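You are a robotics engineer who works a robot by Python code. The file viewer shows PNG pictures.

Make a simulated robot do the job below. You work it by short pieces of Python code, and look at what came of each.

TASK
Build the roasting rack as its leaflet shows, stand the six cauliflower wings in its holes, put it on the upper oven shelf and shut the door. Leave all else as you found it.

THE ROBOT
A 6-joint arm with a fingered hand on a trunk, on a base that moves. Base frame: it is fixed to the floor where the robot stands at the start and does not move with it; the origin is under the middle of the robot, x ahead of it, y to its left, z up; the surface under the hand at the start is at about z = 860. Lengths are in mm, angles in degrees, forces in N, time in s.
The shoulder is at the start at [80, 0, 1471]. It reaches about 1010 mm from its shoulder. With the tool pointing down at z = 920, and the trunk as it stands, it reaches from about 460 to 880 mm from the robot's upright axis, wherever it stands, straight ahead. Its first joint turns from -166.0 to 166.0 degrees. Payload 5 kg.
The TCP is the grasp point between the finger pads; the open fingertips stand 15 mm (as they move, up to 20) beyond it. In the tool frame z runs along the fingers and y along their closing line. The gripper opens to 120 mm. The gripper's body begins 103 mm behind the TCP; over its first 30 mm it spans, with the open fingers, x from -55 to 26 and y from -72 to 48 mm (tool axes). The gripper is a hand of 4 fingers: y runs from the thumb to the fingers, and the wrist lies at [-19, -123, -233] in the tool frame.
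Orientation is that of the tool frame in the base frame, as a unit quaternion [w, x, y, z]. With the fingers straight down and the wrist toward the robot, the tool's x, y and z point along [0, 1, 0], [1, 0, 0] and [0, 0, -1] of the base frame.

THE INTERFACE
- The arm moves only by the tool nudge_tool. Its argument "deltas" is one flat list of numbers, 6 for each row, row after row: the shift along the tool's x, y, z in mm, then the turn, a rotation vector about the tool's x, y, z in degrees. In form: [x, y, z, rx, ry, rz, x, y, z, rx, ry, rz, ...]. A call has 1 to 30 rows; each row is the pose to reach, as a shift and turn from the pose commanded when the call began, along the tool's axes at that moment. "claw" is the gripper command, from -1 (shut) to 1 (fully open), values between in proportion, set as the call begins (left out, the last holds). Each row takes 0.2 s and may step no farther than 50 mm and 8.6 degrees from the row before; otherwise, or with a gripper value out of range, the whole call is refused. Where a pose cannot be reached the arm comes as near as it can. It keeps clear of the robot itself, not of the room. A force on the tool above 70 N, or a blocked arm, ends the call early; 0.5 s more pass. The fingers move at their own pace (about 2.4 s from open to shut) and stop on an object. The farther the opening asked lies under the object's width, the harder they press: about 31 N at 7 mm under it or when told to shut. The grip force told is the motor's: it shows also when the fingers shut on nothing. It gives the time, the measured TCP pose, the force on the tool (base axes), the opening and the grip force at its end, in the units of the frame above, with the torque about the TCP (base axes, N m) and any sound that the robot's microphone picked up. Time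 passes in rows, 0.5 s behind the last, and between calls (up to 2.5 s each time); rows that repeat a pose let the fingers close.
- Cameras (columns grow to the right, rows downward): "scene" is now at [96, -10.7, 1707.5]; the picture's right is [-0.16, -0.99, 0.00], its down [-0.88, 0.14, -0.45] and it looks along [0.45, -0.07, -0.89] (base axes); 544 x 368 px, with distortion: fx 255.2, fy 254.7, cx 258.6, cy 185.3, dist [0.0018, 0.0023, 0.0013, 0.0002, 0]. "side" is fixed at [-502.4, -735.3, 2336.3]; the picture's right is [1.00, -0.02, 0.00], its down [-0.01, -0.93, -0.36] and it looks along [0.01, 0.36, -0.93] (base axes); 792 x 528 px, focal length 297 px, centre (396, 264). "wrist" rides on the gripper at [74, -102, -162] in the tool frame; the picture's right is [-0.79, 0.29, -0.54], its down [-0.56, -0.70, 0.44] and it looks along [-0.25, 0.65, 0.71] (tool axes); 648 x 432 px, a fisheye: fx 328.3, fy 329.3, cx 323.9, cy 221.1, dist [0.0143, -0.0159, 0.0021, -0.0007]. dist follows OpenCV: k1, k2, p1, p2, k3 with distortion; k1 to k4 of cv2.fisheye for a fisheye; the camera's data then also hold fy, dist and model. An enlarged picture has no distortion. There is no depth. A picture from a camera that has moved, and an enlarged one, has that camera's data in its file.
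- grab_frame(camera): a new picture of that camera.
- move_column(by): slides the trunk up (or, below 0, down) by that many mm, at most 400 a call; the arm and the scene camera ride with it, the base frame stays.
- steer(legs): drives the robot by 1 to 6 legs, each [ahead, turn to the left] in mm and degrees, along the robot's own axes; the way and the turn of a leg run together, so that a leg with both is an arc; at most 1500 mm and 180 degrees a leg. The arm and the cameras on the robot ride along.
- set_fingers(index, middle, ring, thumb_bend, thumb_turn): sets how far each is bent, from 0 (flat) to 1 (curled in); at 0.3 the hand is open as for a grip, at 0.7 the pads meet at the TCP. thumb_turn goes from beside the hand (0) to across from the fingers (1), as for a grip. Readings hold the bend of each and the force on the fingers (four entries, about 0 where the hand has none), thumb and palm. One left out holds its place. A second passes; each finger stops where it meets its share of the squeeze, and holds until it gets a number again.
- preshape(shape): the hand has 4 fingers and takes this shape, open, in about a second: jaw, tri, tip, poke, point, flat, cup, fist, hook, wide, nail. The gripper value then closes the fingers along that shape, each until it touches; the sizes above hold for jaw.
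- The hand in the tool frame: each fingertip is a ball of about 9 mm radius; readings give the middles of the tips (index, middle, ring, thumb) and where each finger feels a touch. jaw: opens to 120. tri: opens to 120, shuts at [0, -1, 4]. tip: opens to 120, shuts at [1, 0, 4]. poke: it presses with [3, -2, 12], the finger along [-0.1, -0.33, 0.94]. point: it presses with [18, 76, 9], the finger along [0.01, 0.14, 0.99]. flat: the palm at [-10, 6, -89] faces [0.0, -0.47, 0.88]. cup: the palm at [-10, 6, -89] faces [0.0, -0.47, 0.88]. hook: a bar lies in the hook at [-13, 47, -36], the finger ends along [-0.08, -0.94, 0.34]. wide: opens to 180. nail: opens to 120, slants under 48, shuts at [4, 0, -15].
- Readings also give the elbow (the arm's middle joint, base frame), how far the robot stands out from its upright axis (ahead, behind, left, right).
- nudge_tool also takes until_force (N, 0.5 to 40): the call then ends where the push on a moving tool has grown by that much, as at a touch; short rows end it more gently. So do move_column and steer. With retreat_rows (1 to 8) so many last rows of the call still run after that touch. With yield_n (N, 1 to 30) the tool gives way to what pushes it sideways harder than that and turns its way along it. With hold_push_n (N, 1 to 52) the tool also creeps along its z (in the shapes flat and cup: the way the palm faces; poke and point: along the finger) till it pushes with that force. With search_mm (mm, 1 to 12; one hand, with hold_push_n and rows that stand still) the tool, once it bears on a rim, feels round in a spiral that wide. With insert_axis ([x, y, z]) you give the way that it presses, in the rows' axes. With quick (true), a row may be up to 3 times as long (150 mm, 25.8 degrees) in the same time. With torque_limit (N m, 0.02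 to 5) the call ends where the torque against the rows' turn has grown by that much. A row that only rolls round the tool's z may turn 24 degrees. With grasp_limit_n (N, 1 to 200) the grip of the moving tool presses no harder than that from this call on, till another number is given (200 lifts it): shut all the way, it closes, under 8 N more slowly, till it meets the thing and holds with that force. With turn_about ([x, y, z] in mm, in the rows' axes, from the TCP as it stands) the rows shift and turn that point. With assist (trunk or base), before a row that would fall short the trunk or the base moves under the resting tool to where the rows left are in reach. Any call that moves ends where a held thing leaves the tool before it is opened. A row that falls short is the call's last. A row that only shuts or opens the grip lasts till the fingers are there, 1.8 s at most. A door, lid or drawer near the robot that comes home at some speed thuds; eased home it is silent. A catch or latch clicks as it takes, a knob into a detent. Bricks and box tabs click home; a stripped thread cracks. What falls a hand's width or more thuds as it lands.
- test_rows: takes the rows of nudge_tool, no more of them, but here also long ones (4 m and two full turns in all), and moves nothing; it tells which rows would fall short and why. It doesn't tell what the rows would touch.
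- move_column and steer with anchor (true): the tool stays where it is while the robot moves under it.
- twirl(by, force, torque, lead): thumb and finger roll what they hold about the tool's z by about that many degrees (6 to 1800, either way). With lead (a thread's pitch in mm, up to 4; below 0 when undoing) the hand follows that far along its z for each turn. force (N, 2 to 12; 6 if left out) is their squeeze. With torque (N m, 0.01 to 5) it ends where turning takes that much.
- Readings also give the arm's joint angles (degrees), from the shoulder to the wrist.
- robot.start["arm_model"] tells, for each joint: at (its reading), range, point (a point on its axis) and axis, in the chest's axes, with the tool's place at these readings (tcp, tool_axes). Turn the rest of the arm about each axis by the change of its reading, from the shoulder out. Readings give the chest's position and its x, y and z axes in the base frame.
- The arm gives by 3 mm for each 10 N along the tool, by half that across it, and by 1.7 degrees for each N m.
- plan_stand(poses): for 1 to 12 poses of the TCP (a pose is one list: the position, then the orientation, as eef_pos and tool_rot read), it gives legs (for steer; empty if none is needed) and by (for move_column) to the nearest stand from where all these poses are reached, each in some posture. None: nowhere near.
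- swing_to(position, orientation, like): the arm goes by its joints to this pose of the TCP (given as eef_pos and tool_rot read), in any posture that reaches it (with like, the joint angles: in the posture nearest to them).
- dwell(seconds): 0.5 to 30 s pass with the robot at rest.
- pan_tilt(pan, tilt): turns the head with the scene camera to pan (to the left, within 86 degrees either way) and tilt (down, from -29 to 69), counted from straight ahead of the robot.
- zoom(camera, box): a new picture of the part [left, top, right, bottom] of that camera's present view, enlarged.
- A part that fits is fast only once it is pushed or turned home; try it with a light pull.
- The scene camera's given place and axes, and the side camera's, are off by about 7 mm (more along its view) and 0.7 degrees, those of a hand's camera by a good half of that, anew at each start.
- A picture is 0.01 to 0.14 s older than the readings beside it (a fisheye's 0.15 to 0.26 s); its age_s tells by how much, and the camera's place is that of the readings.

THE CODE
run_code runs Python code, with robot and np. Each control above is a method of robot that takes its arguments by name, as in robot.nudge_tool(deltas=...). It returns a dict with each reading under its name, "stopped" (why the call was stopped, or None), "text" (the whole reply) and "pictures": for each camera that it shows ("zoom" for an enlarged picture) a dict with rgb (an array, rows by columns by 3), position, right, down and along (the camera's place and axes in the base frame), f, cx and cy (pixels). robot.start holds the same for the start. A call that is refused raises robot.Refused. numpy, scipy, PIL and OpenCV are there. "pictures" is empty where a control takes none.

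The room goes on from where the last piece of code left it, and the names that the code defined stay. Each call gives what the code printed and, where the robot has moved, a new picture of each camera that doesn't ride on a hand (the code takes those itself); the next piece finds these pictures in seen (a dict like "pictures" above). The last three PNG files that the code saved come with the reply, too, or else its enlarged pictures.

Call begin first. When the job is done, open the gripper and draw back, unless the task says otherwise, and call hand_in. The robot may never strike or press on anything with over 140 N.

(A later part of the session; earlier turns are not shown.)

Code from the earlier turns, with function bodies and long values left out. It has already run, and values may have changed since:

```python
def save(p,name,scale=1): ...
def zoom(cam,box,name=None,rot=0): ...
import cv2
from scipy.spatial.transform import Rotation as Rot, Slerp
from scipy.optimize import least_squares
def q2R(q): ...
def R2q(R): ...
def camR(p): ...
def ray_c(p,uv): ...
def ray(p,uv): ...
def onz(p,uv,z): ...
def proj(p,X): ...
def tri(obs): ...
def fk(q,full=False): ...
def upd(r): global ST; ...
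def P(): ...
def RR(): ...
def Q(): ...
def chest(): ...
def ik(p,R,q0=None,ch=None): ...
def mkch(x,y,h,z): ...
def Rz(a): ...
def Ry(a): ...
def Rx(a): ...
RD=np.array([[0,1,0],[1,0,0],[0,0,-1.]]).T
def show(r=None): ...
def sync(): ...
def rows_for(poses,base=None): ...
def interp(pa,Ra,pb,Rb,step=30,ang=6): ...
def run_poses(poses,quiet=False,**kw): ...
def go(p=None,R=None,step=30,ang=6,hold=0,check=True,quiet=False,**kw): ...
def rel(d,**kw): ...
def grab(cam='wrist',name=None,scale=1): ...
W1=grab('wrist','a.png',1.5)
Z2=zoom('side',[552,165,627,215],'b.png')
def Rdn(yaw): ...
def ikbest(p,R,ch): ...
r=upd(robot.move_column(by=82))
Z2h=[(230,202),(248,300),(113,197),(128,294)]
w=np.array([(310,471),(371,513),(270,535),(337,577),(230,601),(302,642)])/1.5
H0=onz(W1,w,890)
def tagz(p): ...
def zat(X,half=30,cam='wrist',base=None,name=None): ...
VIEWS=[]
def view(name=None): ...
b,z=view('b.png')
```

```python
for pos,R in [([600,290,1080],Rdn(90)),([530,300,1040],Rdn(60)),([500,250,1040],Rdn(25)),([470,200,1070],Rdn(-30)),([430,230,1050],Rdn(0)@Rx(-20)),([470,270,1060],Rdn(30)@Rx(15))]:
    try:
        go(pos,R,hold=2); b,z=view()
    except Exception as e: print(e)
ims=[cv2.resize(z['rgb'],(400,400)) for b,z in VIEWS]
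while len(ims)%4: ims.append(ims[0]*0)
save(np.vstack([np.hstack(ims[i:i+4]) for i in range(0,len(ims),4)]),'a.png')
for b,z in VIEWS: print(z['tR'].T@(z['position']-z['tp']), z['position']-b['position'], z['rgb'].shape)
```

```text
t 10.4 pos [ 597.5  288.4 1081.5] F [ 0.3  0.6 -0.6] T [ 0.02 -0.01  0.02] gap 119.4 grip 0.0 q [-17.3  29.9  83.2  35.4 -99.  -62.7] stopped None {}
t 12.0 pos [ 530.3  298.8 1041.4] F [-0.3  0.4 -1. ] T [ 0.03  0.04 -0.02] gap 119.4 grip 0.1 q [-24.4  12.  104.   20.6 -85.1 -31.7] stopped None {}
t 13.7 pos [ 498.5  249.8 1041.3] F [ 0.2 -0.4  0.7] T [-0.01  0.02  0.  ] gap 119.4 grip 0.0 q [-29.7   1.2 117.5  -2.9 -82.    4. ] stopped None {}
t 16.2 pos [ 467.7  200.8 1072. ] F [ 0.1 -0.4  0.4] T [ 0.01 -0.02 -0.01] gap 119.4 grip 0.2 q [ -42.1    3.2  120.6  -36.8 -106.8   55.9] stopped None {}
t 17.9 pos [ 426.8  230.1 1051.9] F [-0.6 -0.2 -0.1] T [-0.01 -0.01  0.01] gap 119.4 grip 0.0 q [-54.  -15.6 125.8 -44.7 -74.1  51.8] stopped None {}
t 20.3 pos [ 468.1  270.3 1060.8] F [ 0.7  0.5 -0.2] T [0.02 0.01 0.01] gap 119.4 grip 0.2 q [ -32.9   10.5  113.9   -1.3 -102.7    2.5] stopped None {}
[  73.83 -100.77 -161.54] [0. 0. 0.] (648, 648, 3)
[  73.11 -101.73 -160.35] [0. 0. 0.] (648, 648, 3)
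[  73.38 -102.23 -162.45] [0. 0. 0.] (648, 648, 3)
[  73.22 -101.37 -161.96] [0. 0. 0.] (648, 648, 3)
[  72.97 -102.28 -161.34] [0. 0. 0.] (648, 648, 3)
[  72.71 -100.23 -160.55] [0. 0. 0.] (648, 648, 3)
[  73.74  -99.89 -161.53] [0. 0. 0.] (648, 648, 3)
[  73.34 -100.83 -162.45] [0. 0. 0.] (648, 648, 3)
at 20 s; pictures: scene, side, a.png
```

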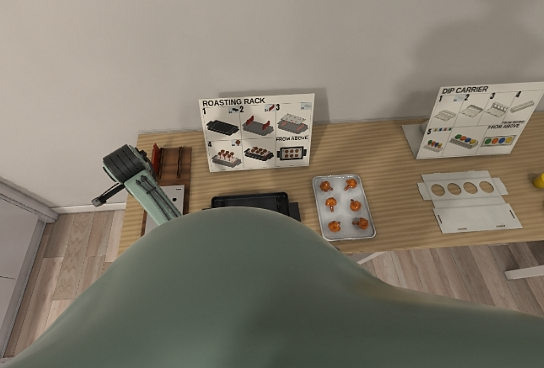

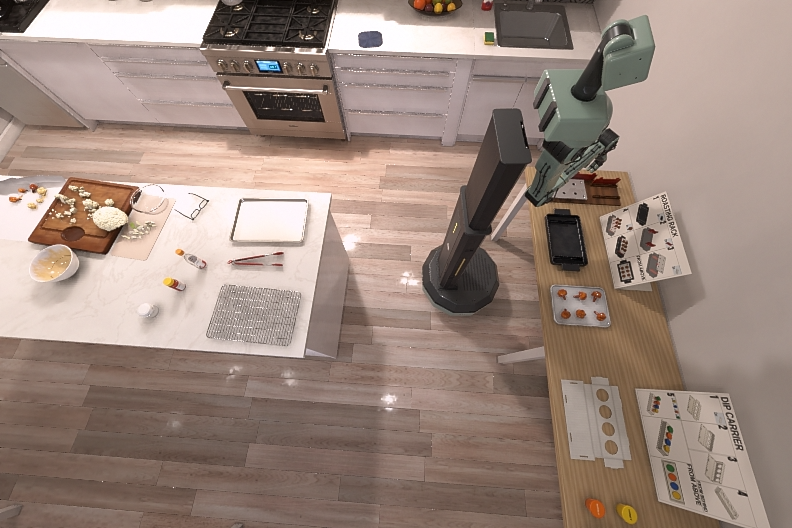

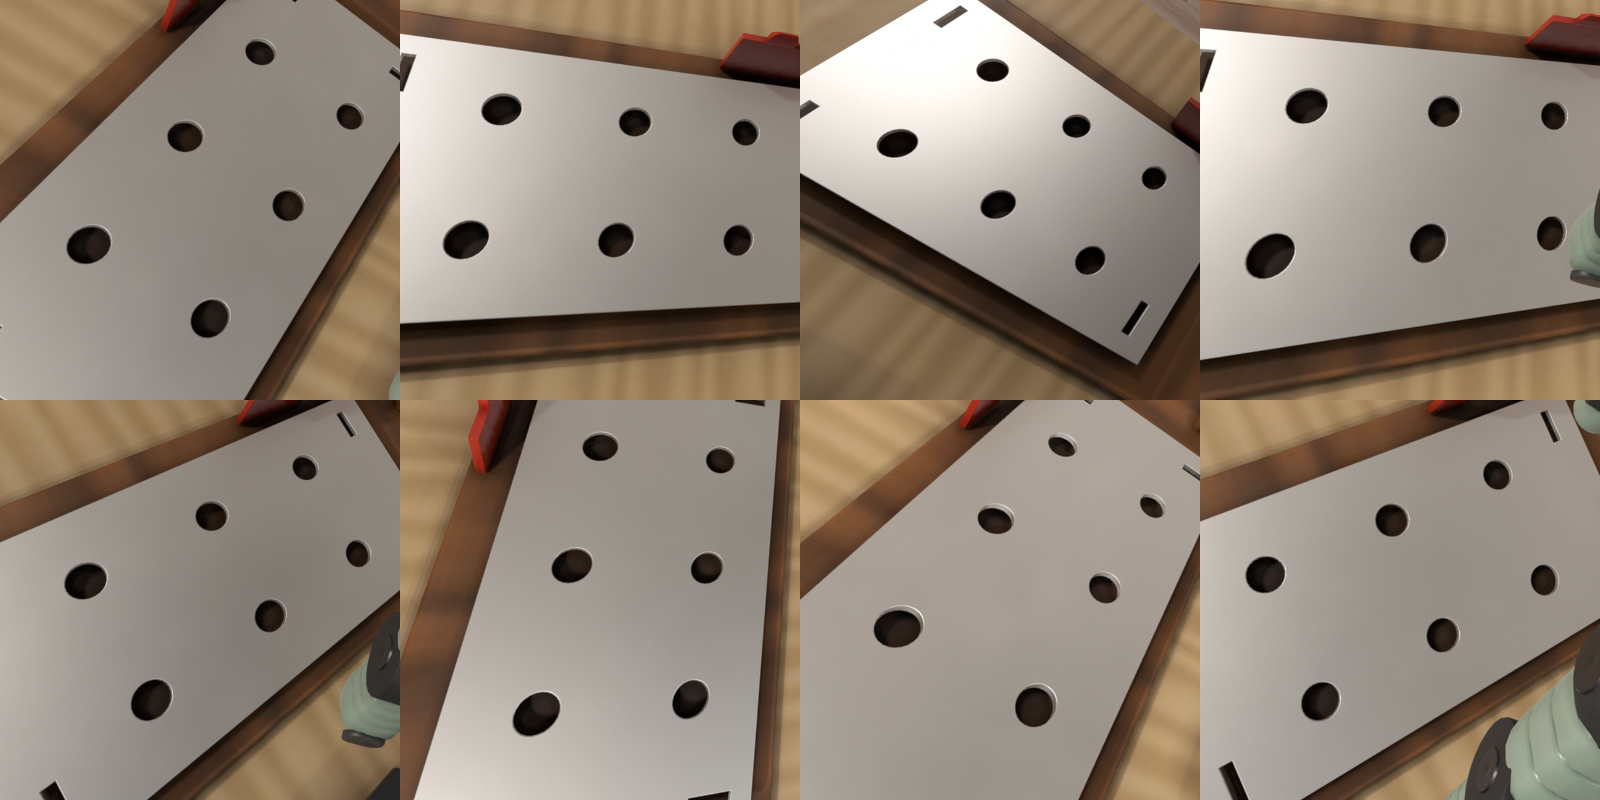

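```python
from scipy import ndimage as ndi
def holes_in(z,Hs,rad=8):
    g=z['rgb'].astype(float).mean(2); out=[]
    for X in Hs:
        uv=proj(z,X); d=np.linalg.norm(X-z['position']); rp=z['f']*rad/d
        u0,v0=int(uv[0]),int(uv[1]); h=int(rp*2.6)
        a,b=max(0,v0-h),max(0,u0-h); sub=g[a:v0+h,b:u0+h]
        if sub.size==0: out.append([np.nan,np.nan]); continue
        thr=np.percentile(sub,75)*0.55
        lab,n=ndi.label(sub<thr); best=None
        for k in range(1,n+1):
            m=lab==k
            if m.sum()<rp*rp*1.2 or m[0].any() or m[-1].any() or m[:,0].any() or m[:,-1].any(): continue
            c=ndi.center_of_mass(ndi.binary_fill_holes(m)); c=np.array([c[1]+b,c[0]+a])
            if best is None or np.linalg.norm(c-uv)<np.linalg.norm(best-uv): best=c
        out.append(best if best is not None else [np.nan,np.nan])
    return np.array(out)
H1=H0.copy(); H1[:,2]=898; H1[:,0]-=2
OBS=[holes_in(z,H1) for b,z in VIEWS]
print([int(np.isfinite(o[:,0]).sum()) for o in OBS])
def corr(p,c):
    q=dict(p); R=camR(p); q['position']=np.array(p['position'])+R@c[:3]; R2=R@Rot.from_rotvec(np.radians(c[3:6])).as_matrix()
    q['right'],q['down'],q['along']=R2.T; return q
def res(x):
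    c=x[:6]; Hs=x[6:].reshape(-1,3); r=[]
    for (b,z),o in zip(VIEWS,OBS):
        zz=corr(z,c); m=np.isfinite(o[:,0])
        d=ray(zz,o[m]); v=Hs[m]-zz['position']; r.append(np.cross(d,v).ravel())
    return np.r_[np.concatenate(r),c[:3]/30,c[3:]/3]
s=least_squares(res,np.r_[np.zeros(6),H1.ravel()])
print(s.x[:6]); print(s.x[6:].reshape(-1,3)); print(np.sqrt(np.mean(s.fun**2)))
print(np.sqrt(np.diag(np.linalg.inv(s.jac.T@s.jac)))[:9]*0.3)
print(s.fun[:-6].reshape(-1,6,3).mean(1))
```

```text
[6, 5, 5, 6, 6, 6, 6, 6]
[-9.08 -1.84 -3.56 -0.98  1.5  -0.13]
[[543.73 304.55 885.53]
 [537.83 240.68 886.34]
 [479.86 310.52 885.1 ]
 [473.96 246.68 885.78]
 [416.1  316.55 884.47]
 [410.41 252.43 884.07]]
0.5457617623266462
[0.77 0.83 0.42 0.12 0.11 0.09 0.23 0.15 0.56]
Traceback (most recent call last):
  File "code11", line 34, in <module>
    print(s.fun[:-6].reshape(-1,6,3).mean(1))
          ~~~~~~~~~~~~~~~~~~^^^^^^^^
ValueError: cannot reshape array of size 138 into shape (6,3)
at 20 s; pictures: none, as the robot has not moved
```

```python
def resv(c,Hs):
    out=[]
    for (b,z),o in zip(VIEWS,OBS):
        zz=corr(z,c); out.append((proj(zz,Hs)-o)/z['f']*300)
    return np.array(out)
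def fit(mask=None,free=True):
    def f(x):
        r=resv(x[:6]*free,x[6:].reshape(-1,3))
        if mask is not None: r=r[mask]
        return np.r_[np.nan_to_num(r).ravel(),x[:3]/30,x[3:6]/3]
    s=least_squares(f,np.r_[np.zeros(6),H1.ravel()],loss='soft_l1',f_scale=.5); return s
for free in (False,True):
    s=fit(free=free); Hs=s.x[6:].reshape(-1,3); print(s.x[:6],Hs.mean(0),np.sqrt(np.mean(s.fun**2)))
    r=resv(s.x[:6]*free,Hs); print(np.nanmean(r,1).T, np.nanstd(r,1).T)
    print(np.linalg.norm(Hs[0]-Hs[2]),np.linalg.norm(Hs[2]-Hs[4]),np.linalg.norm(Hs[0]-Hs[1]),np.linalg.norm(Hs[4]-Hs[5]))
for b,z in VIEWS: print(np.degrees(Rot.from_matrix((VIEWS[0][1]['tR'].T@camR(VIEWS[0][1])).T@z['tR'].T@camR(z)).as_rotvec()))
```

```text
[0. 0. 0. 0. 0. 0.] [477.59 280.82 892.43] 1.6114867881027517
[[-0.15  1.98  1.54 -1.36 -0.01 -4.24  0.5   0.91]
 [ 0.37  0.13  0.1   0.78 -1.18  2.86 -0.22  2.17]] [[0.09 0.21 0.48 0.64 0.35 0.64 0.46 0.33]
 [0.27 0.19 0.29 0.15 0.32 0.95 0.32 0.33]]
63.10146950076132 62.7009799971424 62.78916690675557 63.031165552779825
[-8.6  -1.88 -4.06 -1.    1.4  -0.21] [476.9  278.34 883.71] 0.7239691806187605
[[ 0.06  0.8  -0.17 -1.46  0.51 -0.31  0.67 -0.32]
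 [-0.42 -0.2   0.32 -0.13 -1.46  0.22  1.33  0.33]] [[0.06 0.14 0.16 0.16 0.3  0.14 0.12 0.18]
 [0.15 0.09 0.12 0.07 0.21 0.29 0.65 0.27]]
64.25963541616821 64.43902880509543 64.46173412821875 64.80340009083527
[-0. -0.  0.]
[-0.02  0.01  0.09]
[ 0.12  0.03 -0.12]
[ 0.07 -0.02 -0.07]
[-0.01 -0.07  0.08]
[0.26 0.06 0.08]
[-0.   -0.07 -0.15]
[ 0.   -0.07  0.11]
at 20 s; pictures: none, as the robot has not moved
```

```python
H1=np.array(Hs); H1[:,2]=890
for pos,R in [([500,200,1120],Rdn(0)@Rx(25)),([400,280,1010],Rdn(20)@Rx(-10)),([440,200,1010],Rdn(-20)),([560,240,1010],Rdn(80)),([520,150,1080],Rdn(70)@Ry(15)),([480,280,1150],Rdn(30)@Ry(-15))]:
    try:
        go(pos,R,hold=3); b,z=view(); OBS.append(holes_in(z,H1)); print(int(np.isfinite(OBS[-1][:,0]).sum()), proj(b,H1.mean(0)))
    except Exception as e: print(e)
def ba(extra=False):
    n=len(VIEWS)
    def f(x):
        c=x[:6]; Hs=x[6:24].reshape(-1,3); e=x[24:24+6*n].reshape(n,6); r=[]
        for (b,z),o,ei in zip(VIEWS,OBS,e):
            zz=corr(z,c+ei); r.append(np.nan_to_num((proj(zz,Hs)-o)/z['f']*300).ravel()/0.12)
        return np.r_[np.concatenate(r),c[:3]/4,c[3:]/.5,(e[:,:3]/.6).ravel(),(e[:,3:]/.1).ravel()]
    s=least_squares(f,np.r_[np.zeros(6),H1.ravel(),np.zeros(6*n)],loss='soft_l1',f_scale=2)
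    return s
s=ba(); Hs=s.x[6:24].reshape(-1,3)
print(s.x[:6],np.sqrt(np.diag(np.linalg.inv(s.jac.T@s.jac)))[:9]); print(Hs); print(s.x[24:].reshape(-1,6)); print(np.sqrt(np.mean(s.fun**2)))
print(np.linalg.norm(Hs[0]-Hs[2]),np.linalg.norm(Hs[2]-Hs[4]),np.linalg.norm(Hs[0]-Hs[1]),np.linalg.norm(Hs[4]-Hs[5]))
```

```text
unreachable [ 495.    211.67 1110.  ] err 16.6 q [ -25.21   15.98  114.19   -4.67 -115.     17.6 ]
t 22.2 pos [ 398.9  279.2 1011.7] F [ 0.2  0.4 -0.5] T [ 0.   -0.01 -0.05] gap 119.5 grip 0.0 q [-49.8 -14.5 123.4 -23.  -67.9  30.4] stopped None {}
6 [288.89 297.21]
t 24.3 pos [ 438.1  199.3 1011.4] F [ 0.4 -0.5  0.1] T [0.   0.   0.04] gap 119.5 grip 0.0 q [-43.3  -5.5 119.3 -32.6 -94.6  55.1] stopped None {}
6 [172.39 265.91]
t 28.4 pos [ 559.4  239.5 1011.6] F [0.6 0.6 0.1] T [-0.04  0.   -0.01] gap 119.5 grip 0.0 q [-13.6  17.1  91.5  33.3 -91.6 -60.2] stopped None {}
6 [182.54 253.42]
t 30.2 pos [ 519.8  149.5 1083.1] F [-0.1 -0.3  0.7] T [-0.01  0.02  0.03] gap 119.5 grip 0.1 q [  -0.8   17.   101.8   42.9 -110.8  -45.3] stopped None {}
6 [240.14 253.8 ]
t 32.7 pos [ 478.8  279.  1152. ] F [0.1 0.1 0. ] T [-0.01  0.02 -0.02] gap 119.5 grip 0.1 q [ -43.1   10.7  126.5  -20.2 -101.7   -2.6] stopped None {}
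6 [167.86 314.57]
[-2.43  0.96 -2.05 -0.46  0.3  -0.14] [1.08 1.01 1.43 0.14 0.15 0.18 0.48 0.5  1.52]
[[543.03 305.25 885.7 ]
 [537.93 241.4  886.07]
 [479.16 310.36 885.7 ]
 [474.03 246.53 886.18]
 [415.27 315.52 885.83]
 [410.15 251.62 886.22]]
[[ 0.59 -0.04 -0.26  0.04  0.06 -0.06]
 [ 0.62 -0.09 -0.09  0.06  0.08 -0.09]
 [-0.44  0.05  1.56  0.01 -0.02  0.  ]
 [-1.48 -0.24 -0.18 -0.04 -0.08  0.12]
 [ 0.11 -0.6  -0.04  0.1   0.01  0.06]
 [-0.02  0.19 -0.3   0.01 -0.04 -0.05]
 [ 0.59  0.26 -0.17 -0.07  0.08 -0.04]
 [ 0.2   0.59  0.04 -0.11  0.03 -0.03]
 [-0.02  0.06  1.11 -0.03 -0.07 -0.04]
 [-0.48 -0.23 -0.38 -0.02 -0.04  0.12]
 [-0.    0.49 -0.67 -0.05  0.01 -0.05]
 [-0.03  0.17 -0.15  0.01 -0.01 -0.  ]
 [-0.12 -0.67  0.28  0.07  0.01  0.09]]
0.5336724797472716
64.07707527799744 64.1025421356674 64.05060243620504 64.10733269122574
at 33 s; pictures: scene, side, 056_zoom.png, 059_zoom.png, 062_zoom.png
```

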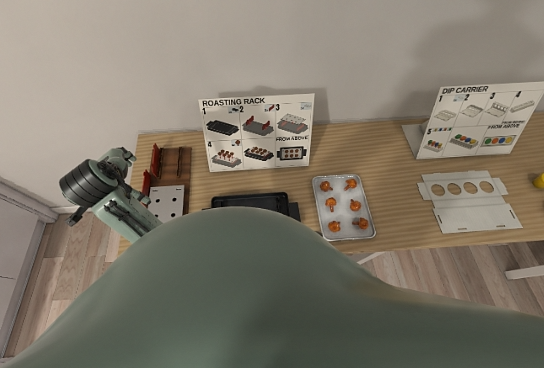

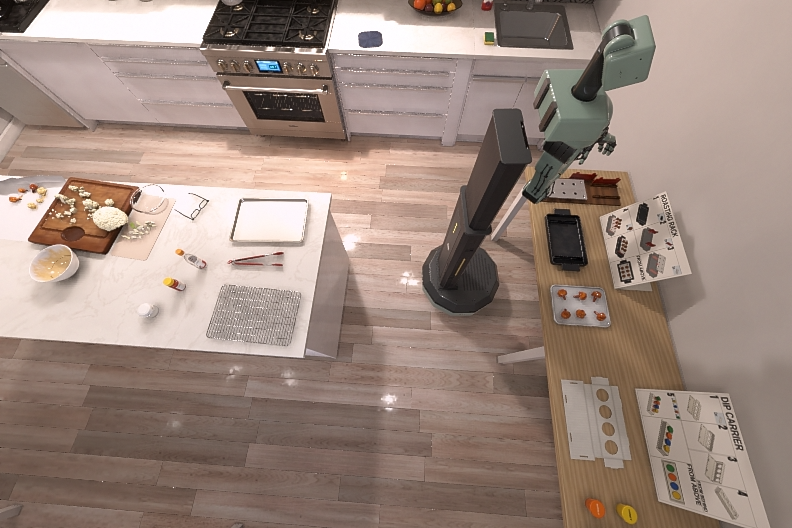

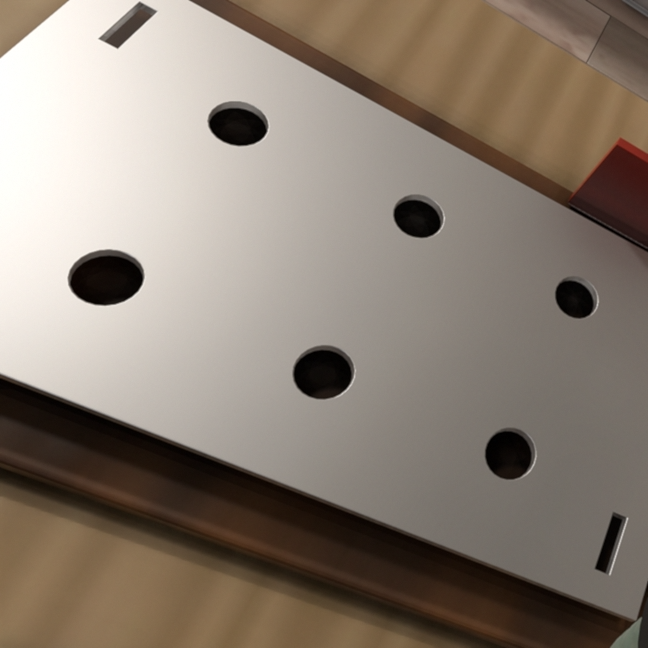

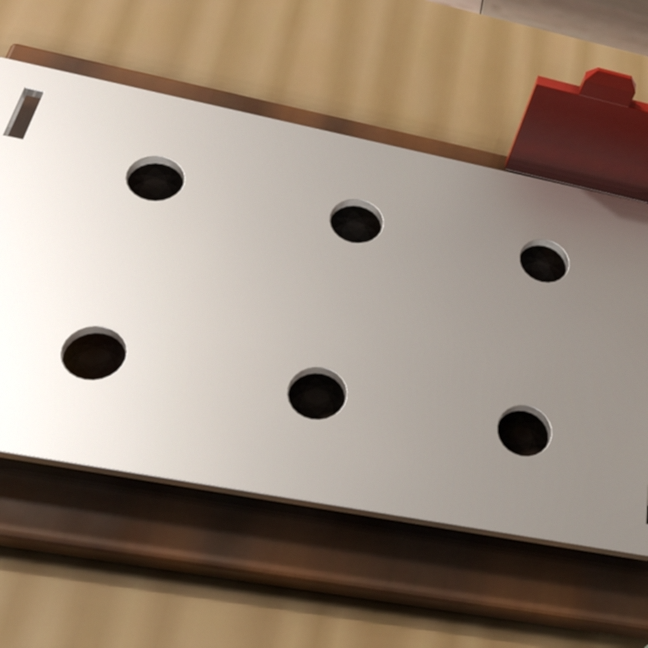

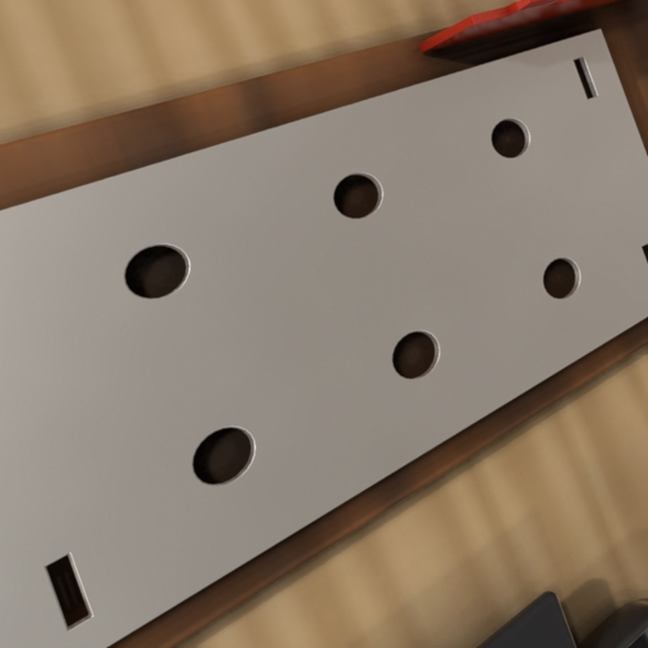

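```python
WC=s.x[:6].copy(); HP=Hs.copy()
def W(name=None,scale=1):
    p=corr(tagz(grab('wrist')),WC)
    if name: save(p,name,scale)
    return p
def WZ(X,half=25,name=None,base=None):
    b=base or W()
    uv=proj(b,X).reshape(-1,2)
    lo=uv.min(0)-half; hi=uv.max(0)+half
    z=corr(tagz(zoom('wrist',[max(0,lo[0]),max(0,lo[1]),min(648,hi[0]),min(432,hi[1])])),WC)
    if name: save(z,name)
    return z
def mark(p,X,name,scale=1,lines=None):
    im=cv2.resize(p['rgb'],None,fx=scale,fy=scale,interpolation=cv2.INTER_CUBIC) if scale!=1 else p['rgb'].copy()
    if X is not None:
        for uv in proj(p,X).reshape(-1,2):
            if np.all(np.abs(uv)<5000): cv2.drawMarker(im,tuple(int(round(c)) for c in (uv+.5)*scale-.5),(0,255,0),cv2.MARKER_CROSS,7,1)
    for L in lines or []:
        L=np.array(L,float); pts=np.vstack([np.linspace(L[i],L[i+1],8) for i in range(len(L)-1)])
        uv=(proj(p,pts)+.5)*scale-.5
        cv2.polylines(im,[np.round(uv*16).astype(np.int32)],False,(0,255,255),1,cv2.LINE_AA,4)
    if name: save(im,name)
    return im
SB=np.array([[520,345,865],[640,335,865],[520,345,930],[640,335,930]]); SA=np.array([[640,325,865],[770,315,865],[640,325,930],[770,315,930]])
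go([660,300,1060],Rdn(80),hold=3)
b=W(); VB1=WZ(SB,15,base=b); VA1=WZ(SA,15,base=b)
go([560,330,1040],Rdn(-15),hold=3)
b2=W(); VB2=WZ(SB,15,base=b2); VA2=WZ(SA,15,base=b2)
save(np.hstack([VB1['rgb'],VA1['rgb']]),'a.png'); save(np.hstack([VB2['rgb'],VA2['rgb']]),'b.png'); save(np.hstack([b['rgb'],b2['rgb']]),'c.png')
```

```text
t 35.2 pos [ 657.5  299.3 1062.7] F [-1.1  1.3  0.1] T [-0.01 -0.04  0.  ] gap 119.5 grip 0.1 q [-17.   35.1  70.8  32.4 -87.7 -59.2] stopped None {}
t 39.1 pos [ 556.6  330.  1040.2] F [-0.5  0.9  0.1] T [-0.01 -0.03  0.01] gap 119.5 grip 0.0 q [-44.3  18.4  94.4 -31.5 -91.6  52.5] stopped None {}
at 39 s; pictures: scene, side, a.png, b.png, c.png
```

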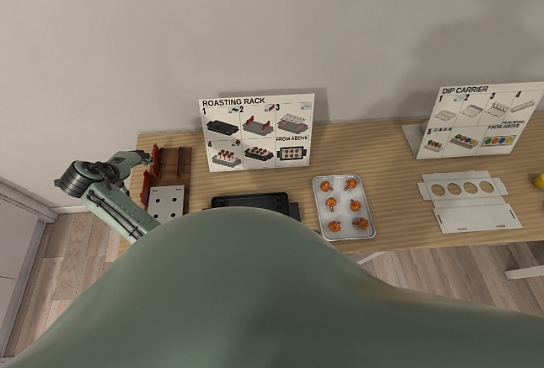

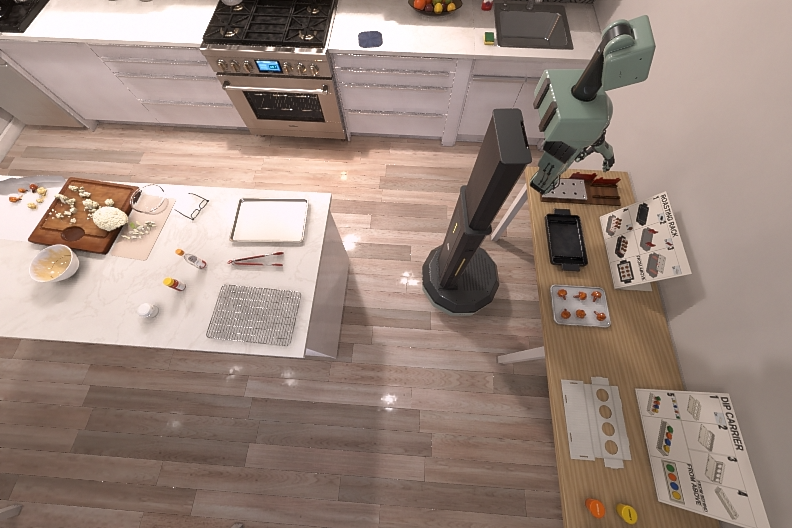

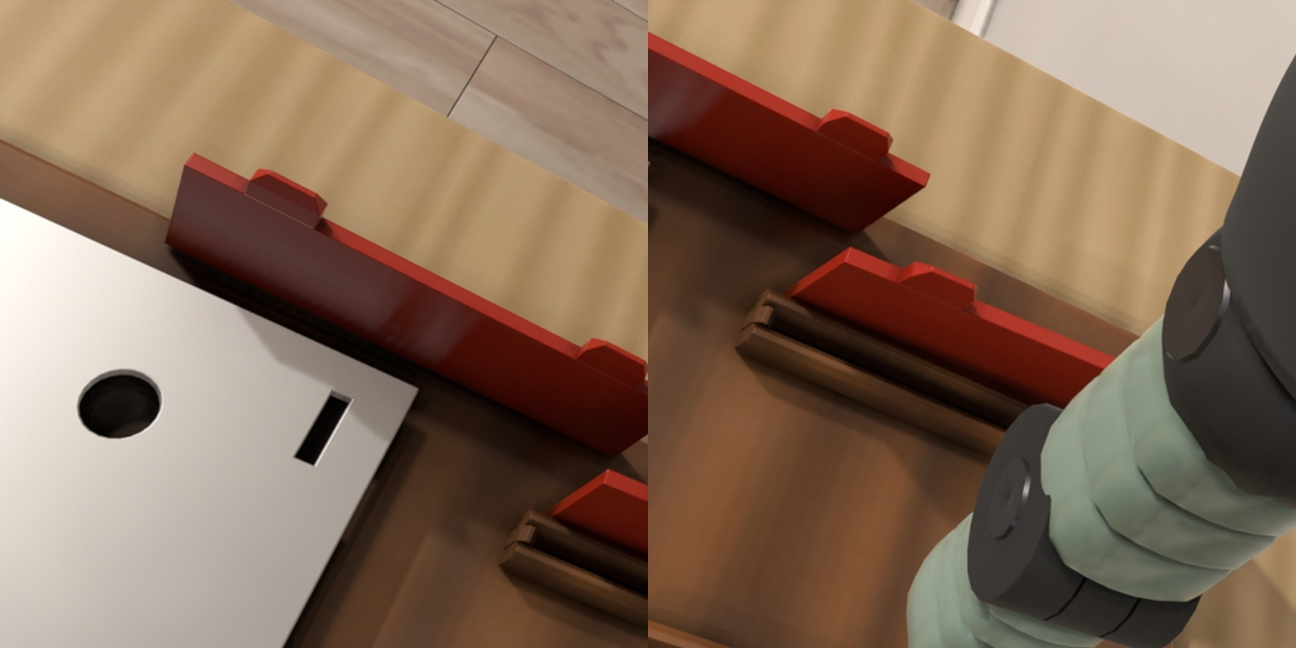

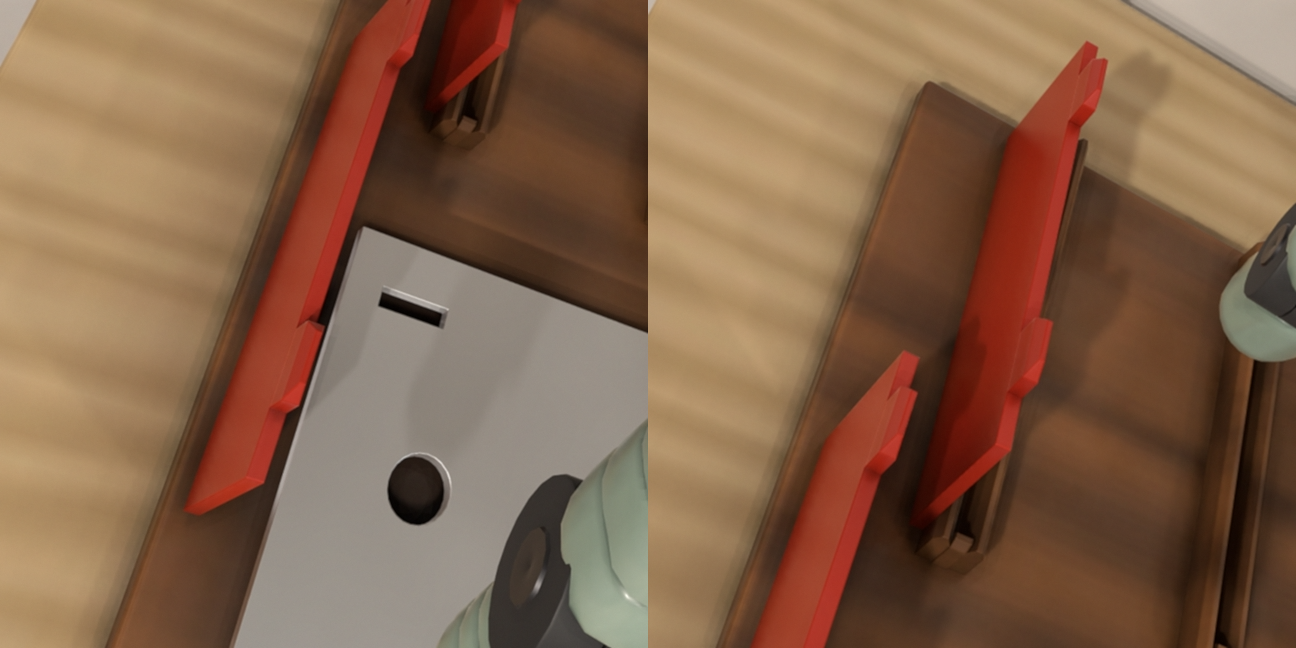

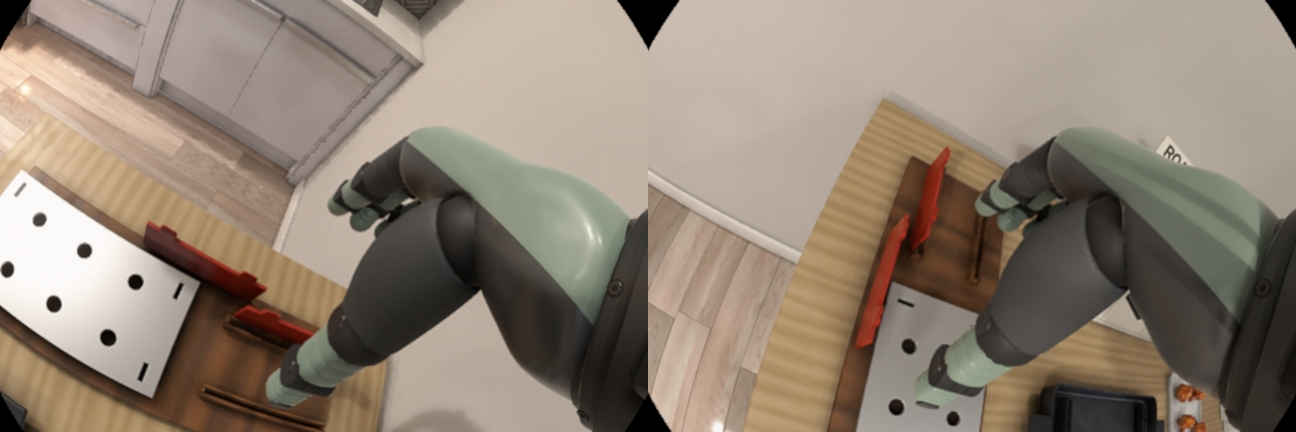

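```python
pts={'B ntr':[(VB1,(184,163)),(VB2,(263,483))],'B ntl':[(VB1,(192,153)),(VB2,(246,477))],
'B ftr':[(VA1,(279,184)),(VA2,(271,357))],'B ftl':[(VA1,(282,174)),(VA2,(255,351))],
'B nbr':[(VB1,(165,241)),(VB2,(199,516))],
'B tab n top':[(VB1,(267,175)),(VB2,(303,386))],
'A ntr':[(VA1,(199,260)),(VA2,(359,451))],'A ntl':[(VA1,(202,248)),(VA2,(347,446))],
'plate corner':[(VB1,(418,388)),(VB2,(364,227))],
'slot':[(VB1,(334,391)),(VB2,(384,287))],'slot2':[(VB1,(316,465)),(VB2,(448,309))],
}
for k,v in pts.items(): print(k,*tri(v))
go([500,200,1080],Rdn(20))
go([440,-60,1060],Rdn(0),hold=3)
b=W('a.png',1.5)
```

```text
B ntr [529.91 354.13 920.66] [0.29, 0.29]
B ntl [530.35 357.76 920.1 ] [0.5, 0.5]
B ftr [669.85 341.86 921.24] [0.24, 0.24]
B ftl [670.49 345.48 919.95] [0.11, 0.11]
B nbr [529.99 353.93 870.97] [0.23, 0.23]
B tab n top [548.12 353.89 932.53] [0.31, 0.31]
A ntr [655.22 315.75 919.92] [0.31, 0.31]
A ntl [655.16 318.93 919.97] [0.17, 0.17]
plate corner [605.69 334.22 886.72] [0.07, 0.07]
slot [587.7  325.47 889.76] [2.12, 2.12]
slot2 [589.71 305.82 886.72] [0.05, 0.05]
t 40.9 pos [ 496.8  200.7 1083. ] F [-0.5 -0.7  0.1] T [0.   0.03 0.  ] gap 119.5 grip 0.1 q [-24.4   0.6 125.8  -2.6 -89.5   3.5] stopped None {}
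t 43.4 pos [ 437.8  -59.6 1062.1] F [ 0.8 -0.2 -0.4] T [-0.01 -0.01  0.  ] gap 119.5 grip 0.0 q [ 18.6 -14.  136.2  10.8 -86.7 -15.8] stopped None {}
at 43 s; pictures: scene, side, a.png
```

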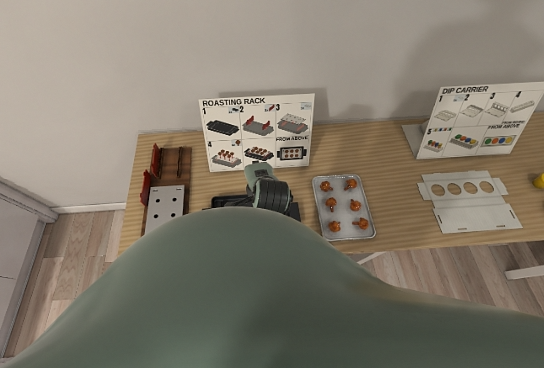

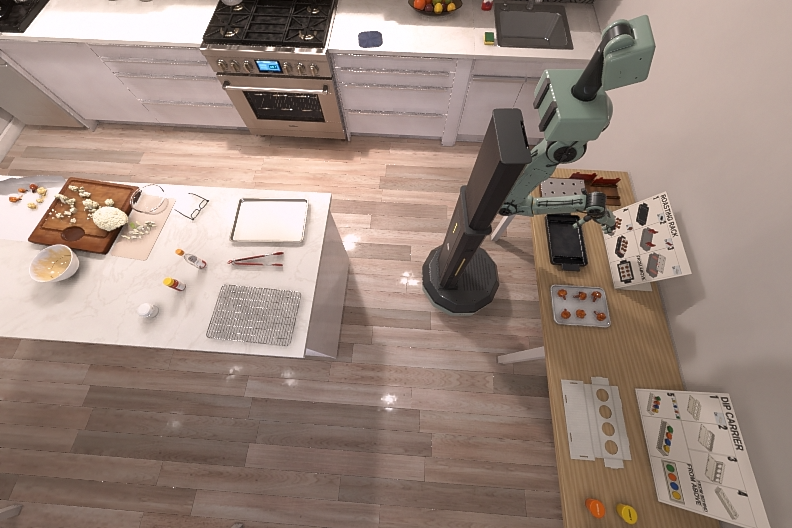

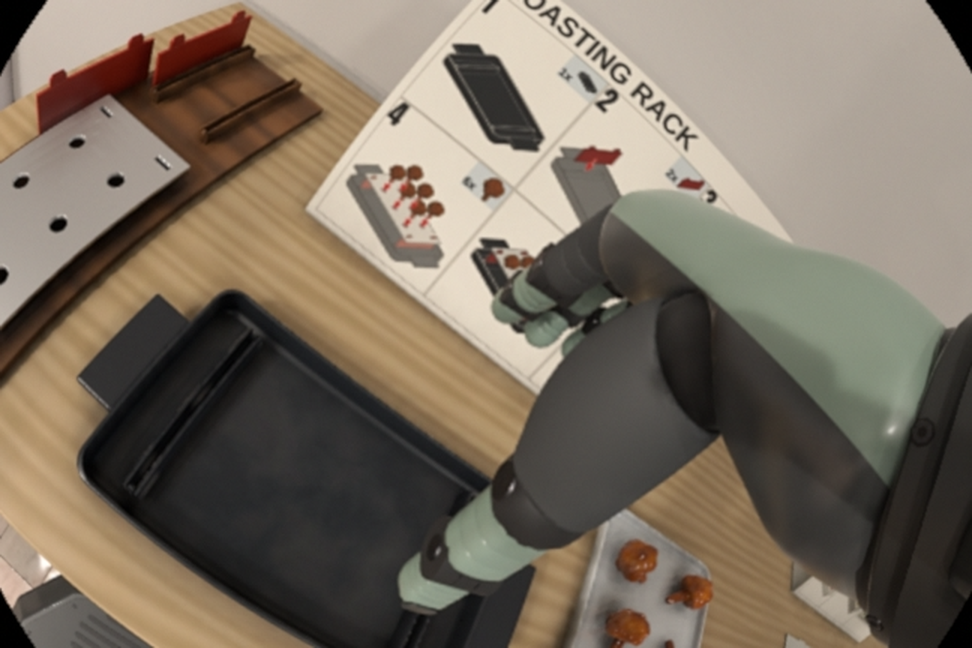

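```python
def gam(p,g=0.5):
    a=p['rgb'] if isinstance(p,dict) else p
    return (255*(a/255.)**g).astype(np.uint8)
print(onz(b,np.array([(255,330),(130,490),(232,293),(80,462)])/1.5,875))
SL=np.array([[370,80,875],[520,65,875]]); SRr=np.array([[350,-145,875],[500,-160,875]])
TL1=WZ(SL,22,base=b)
go([440,-170,1040],Rdn(0),hold=3); b=W(); TR1=WZ(SRr,22,base=b); 
go([440,-230,1040],Rdn(0),hold=3); b2=W(); TR2=WZ(SRr,22,base=b2); 
save(gam(TL1),'a.png'); save(np.hstack([gam(TR1),gam(TR2)]),'b.png'); save(np.hstack([b['rgb'],b2['rgb']]),'c.png')
```

```text
[[512.41  62.88 875.  ]
 [358.44  72.66 875.  ]
 [527.14  96.16 875.  ]
 [352.46 112.03 875.  ]]
t 45.2 pos [ 439.9 -170.2 1043.5] F [-0.3  0.2 -0.4] T [0.02 0.01 0.02] gap 119.5 grip 0.0 q [ 38.6  -7.2 126.7  21.8 -88.9 -33.1] stopped None {}
t 46.5 pos [ 439.6 -231.9 1043.9] F [-0.2 -0.1  0.3] T [0.01 0.04 0.02] gap 119.5 grip 0.0 q [ 46.4  -1.3 120.9  25.7 -91.8 -39.2] stopped None {}
at 47 s; pictures: scene, side, a.png, b.png, c.png
```

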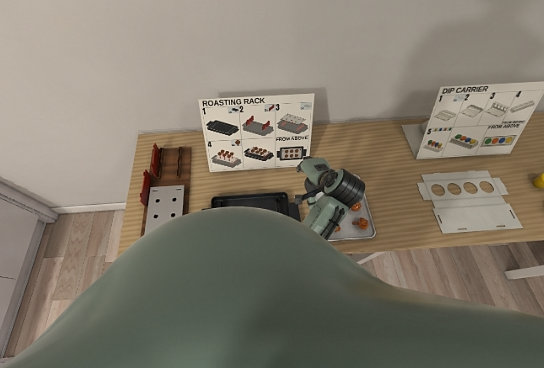

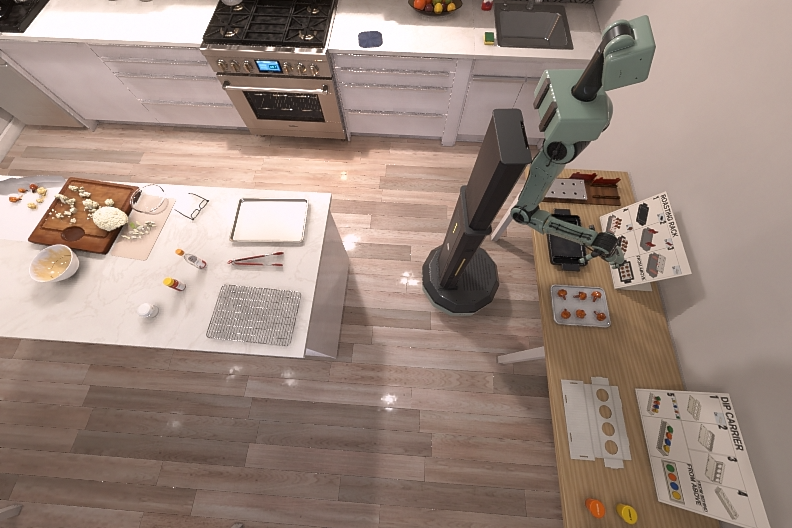

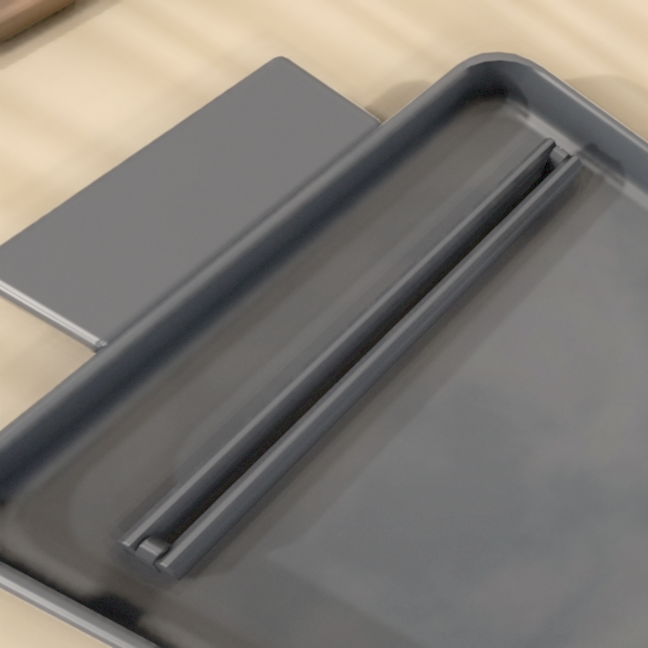

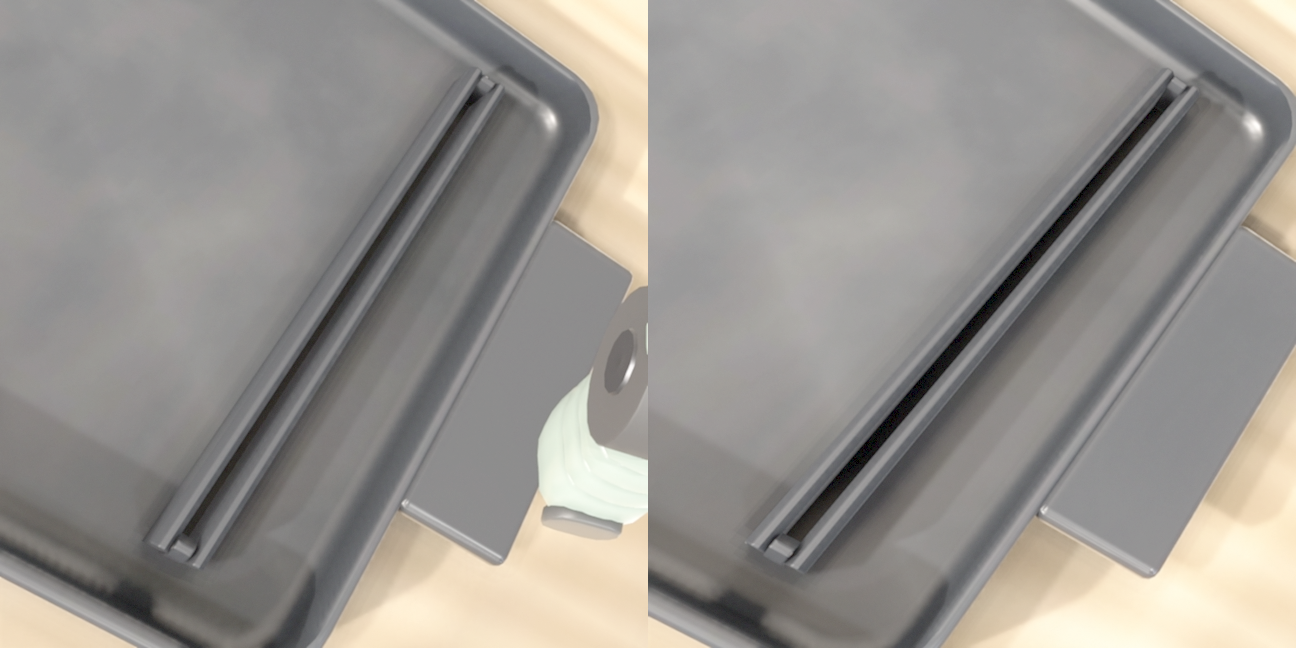

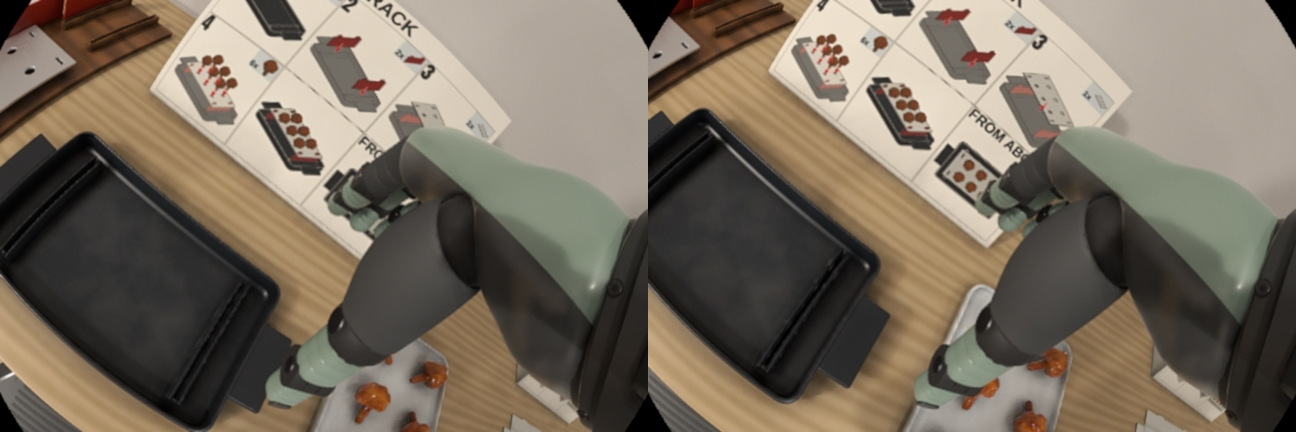

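```python
go([500,-60,1010],Rdn(40))
go([520,-90,1000],Rdn(70),hold=3); b=W(); TR3=WZ(SRr,18,base=b); TL3=WZ(SL,18,base=b)
go([520,110,1000],Rdn(80),hold=3); b2=W(); TL4=WZ(SL,18,base=b2)
go([440,10,1030],Rdn(0),hold=3); b3=W(); TL5=WZ(SL,18,base=b3)
save(np.hstack([gam(TR3),gam(TL3)]),'a.png'); save(np.hstack([gam(TL4),gam(TL5)]),'b.png'); save(np.hstack([b['rgb'],b2['rgb']]),'c.png')
```

```text
t 48.5 pos [ 499.9  -59.8 1012.3] F [-0.2  0.   0.5] T [ 0.01 -0.04  0.01] gap 119.5 grip 0.0 q [ 24.4   0.9 112.8  32.7 -94.8 -55.7] stopped None {}
t 50.4 pos [ 518.1  -89.6 1002.5] F [0.  0.4 0.1] T [0.01 0.01 0.02] gap 119.5 grip 0.0 q [  27.1   13.3   95.4   39.2 -109.1  -83.9] stopped None {}
t 52.4 pos [ 519.1  110.3 1001.5] F [-0.3 -0.3 -0.8] T [ 0.04  0.01 -0.04] gap 119.5 grip 0.0 q [   1.8    9.4  100.3   37.3 -101.1  -71.3] stopped None {}
t 55.9 pos [ 439.    10.1 1031.7] F [-0.8 -1.   0.9] T [-0.02  0.    0.03] gap 119.5 grip 0.0 q [  2.2 -17.5 133.5   1.2 -79.3  -2.2] stopped None {}
at 56 s; pictures: scene, side, a.png, b.png, c.png
```

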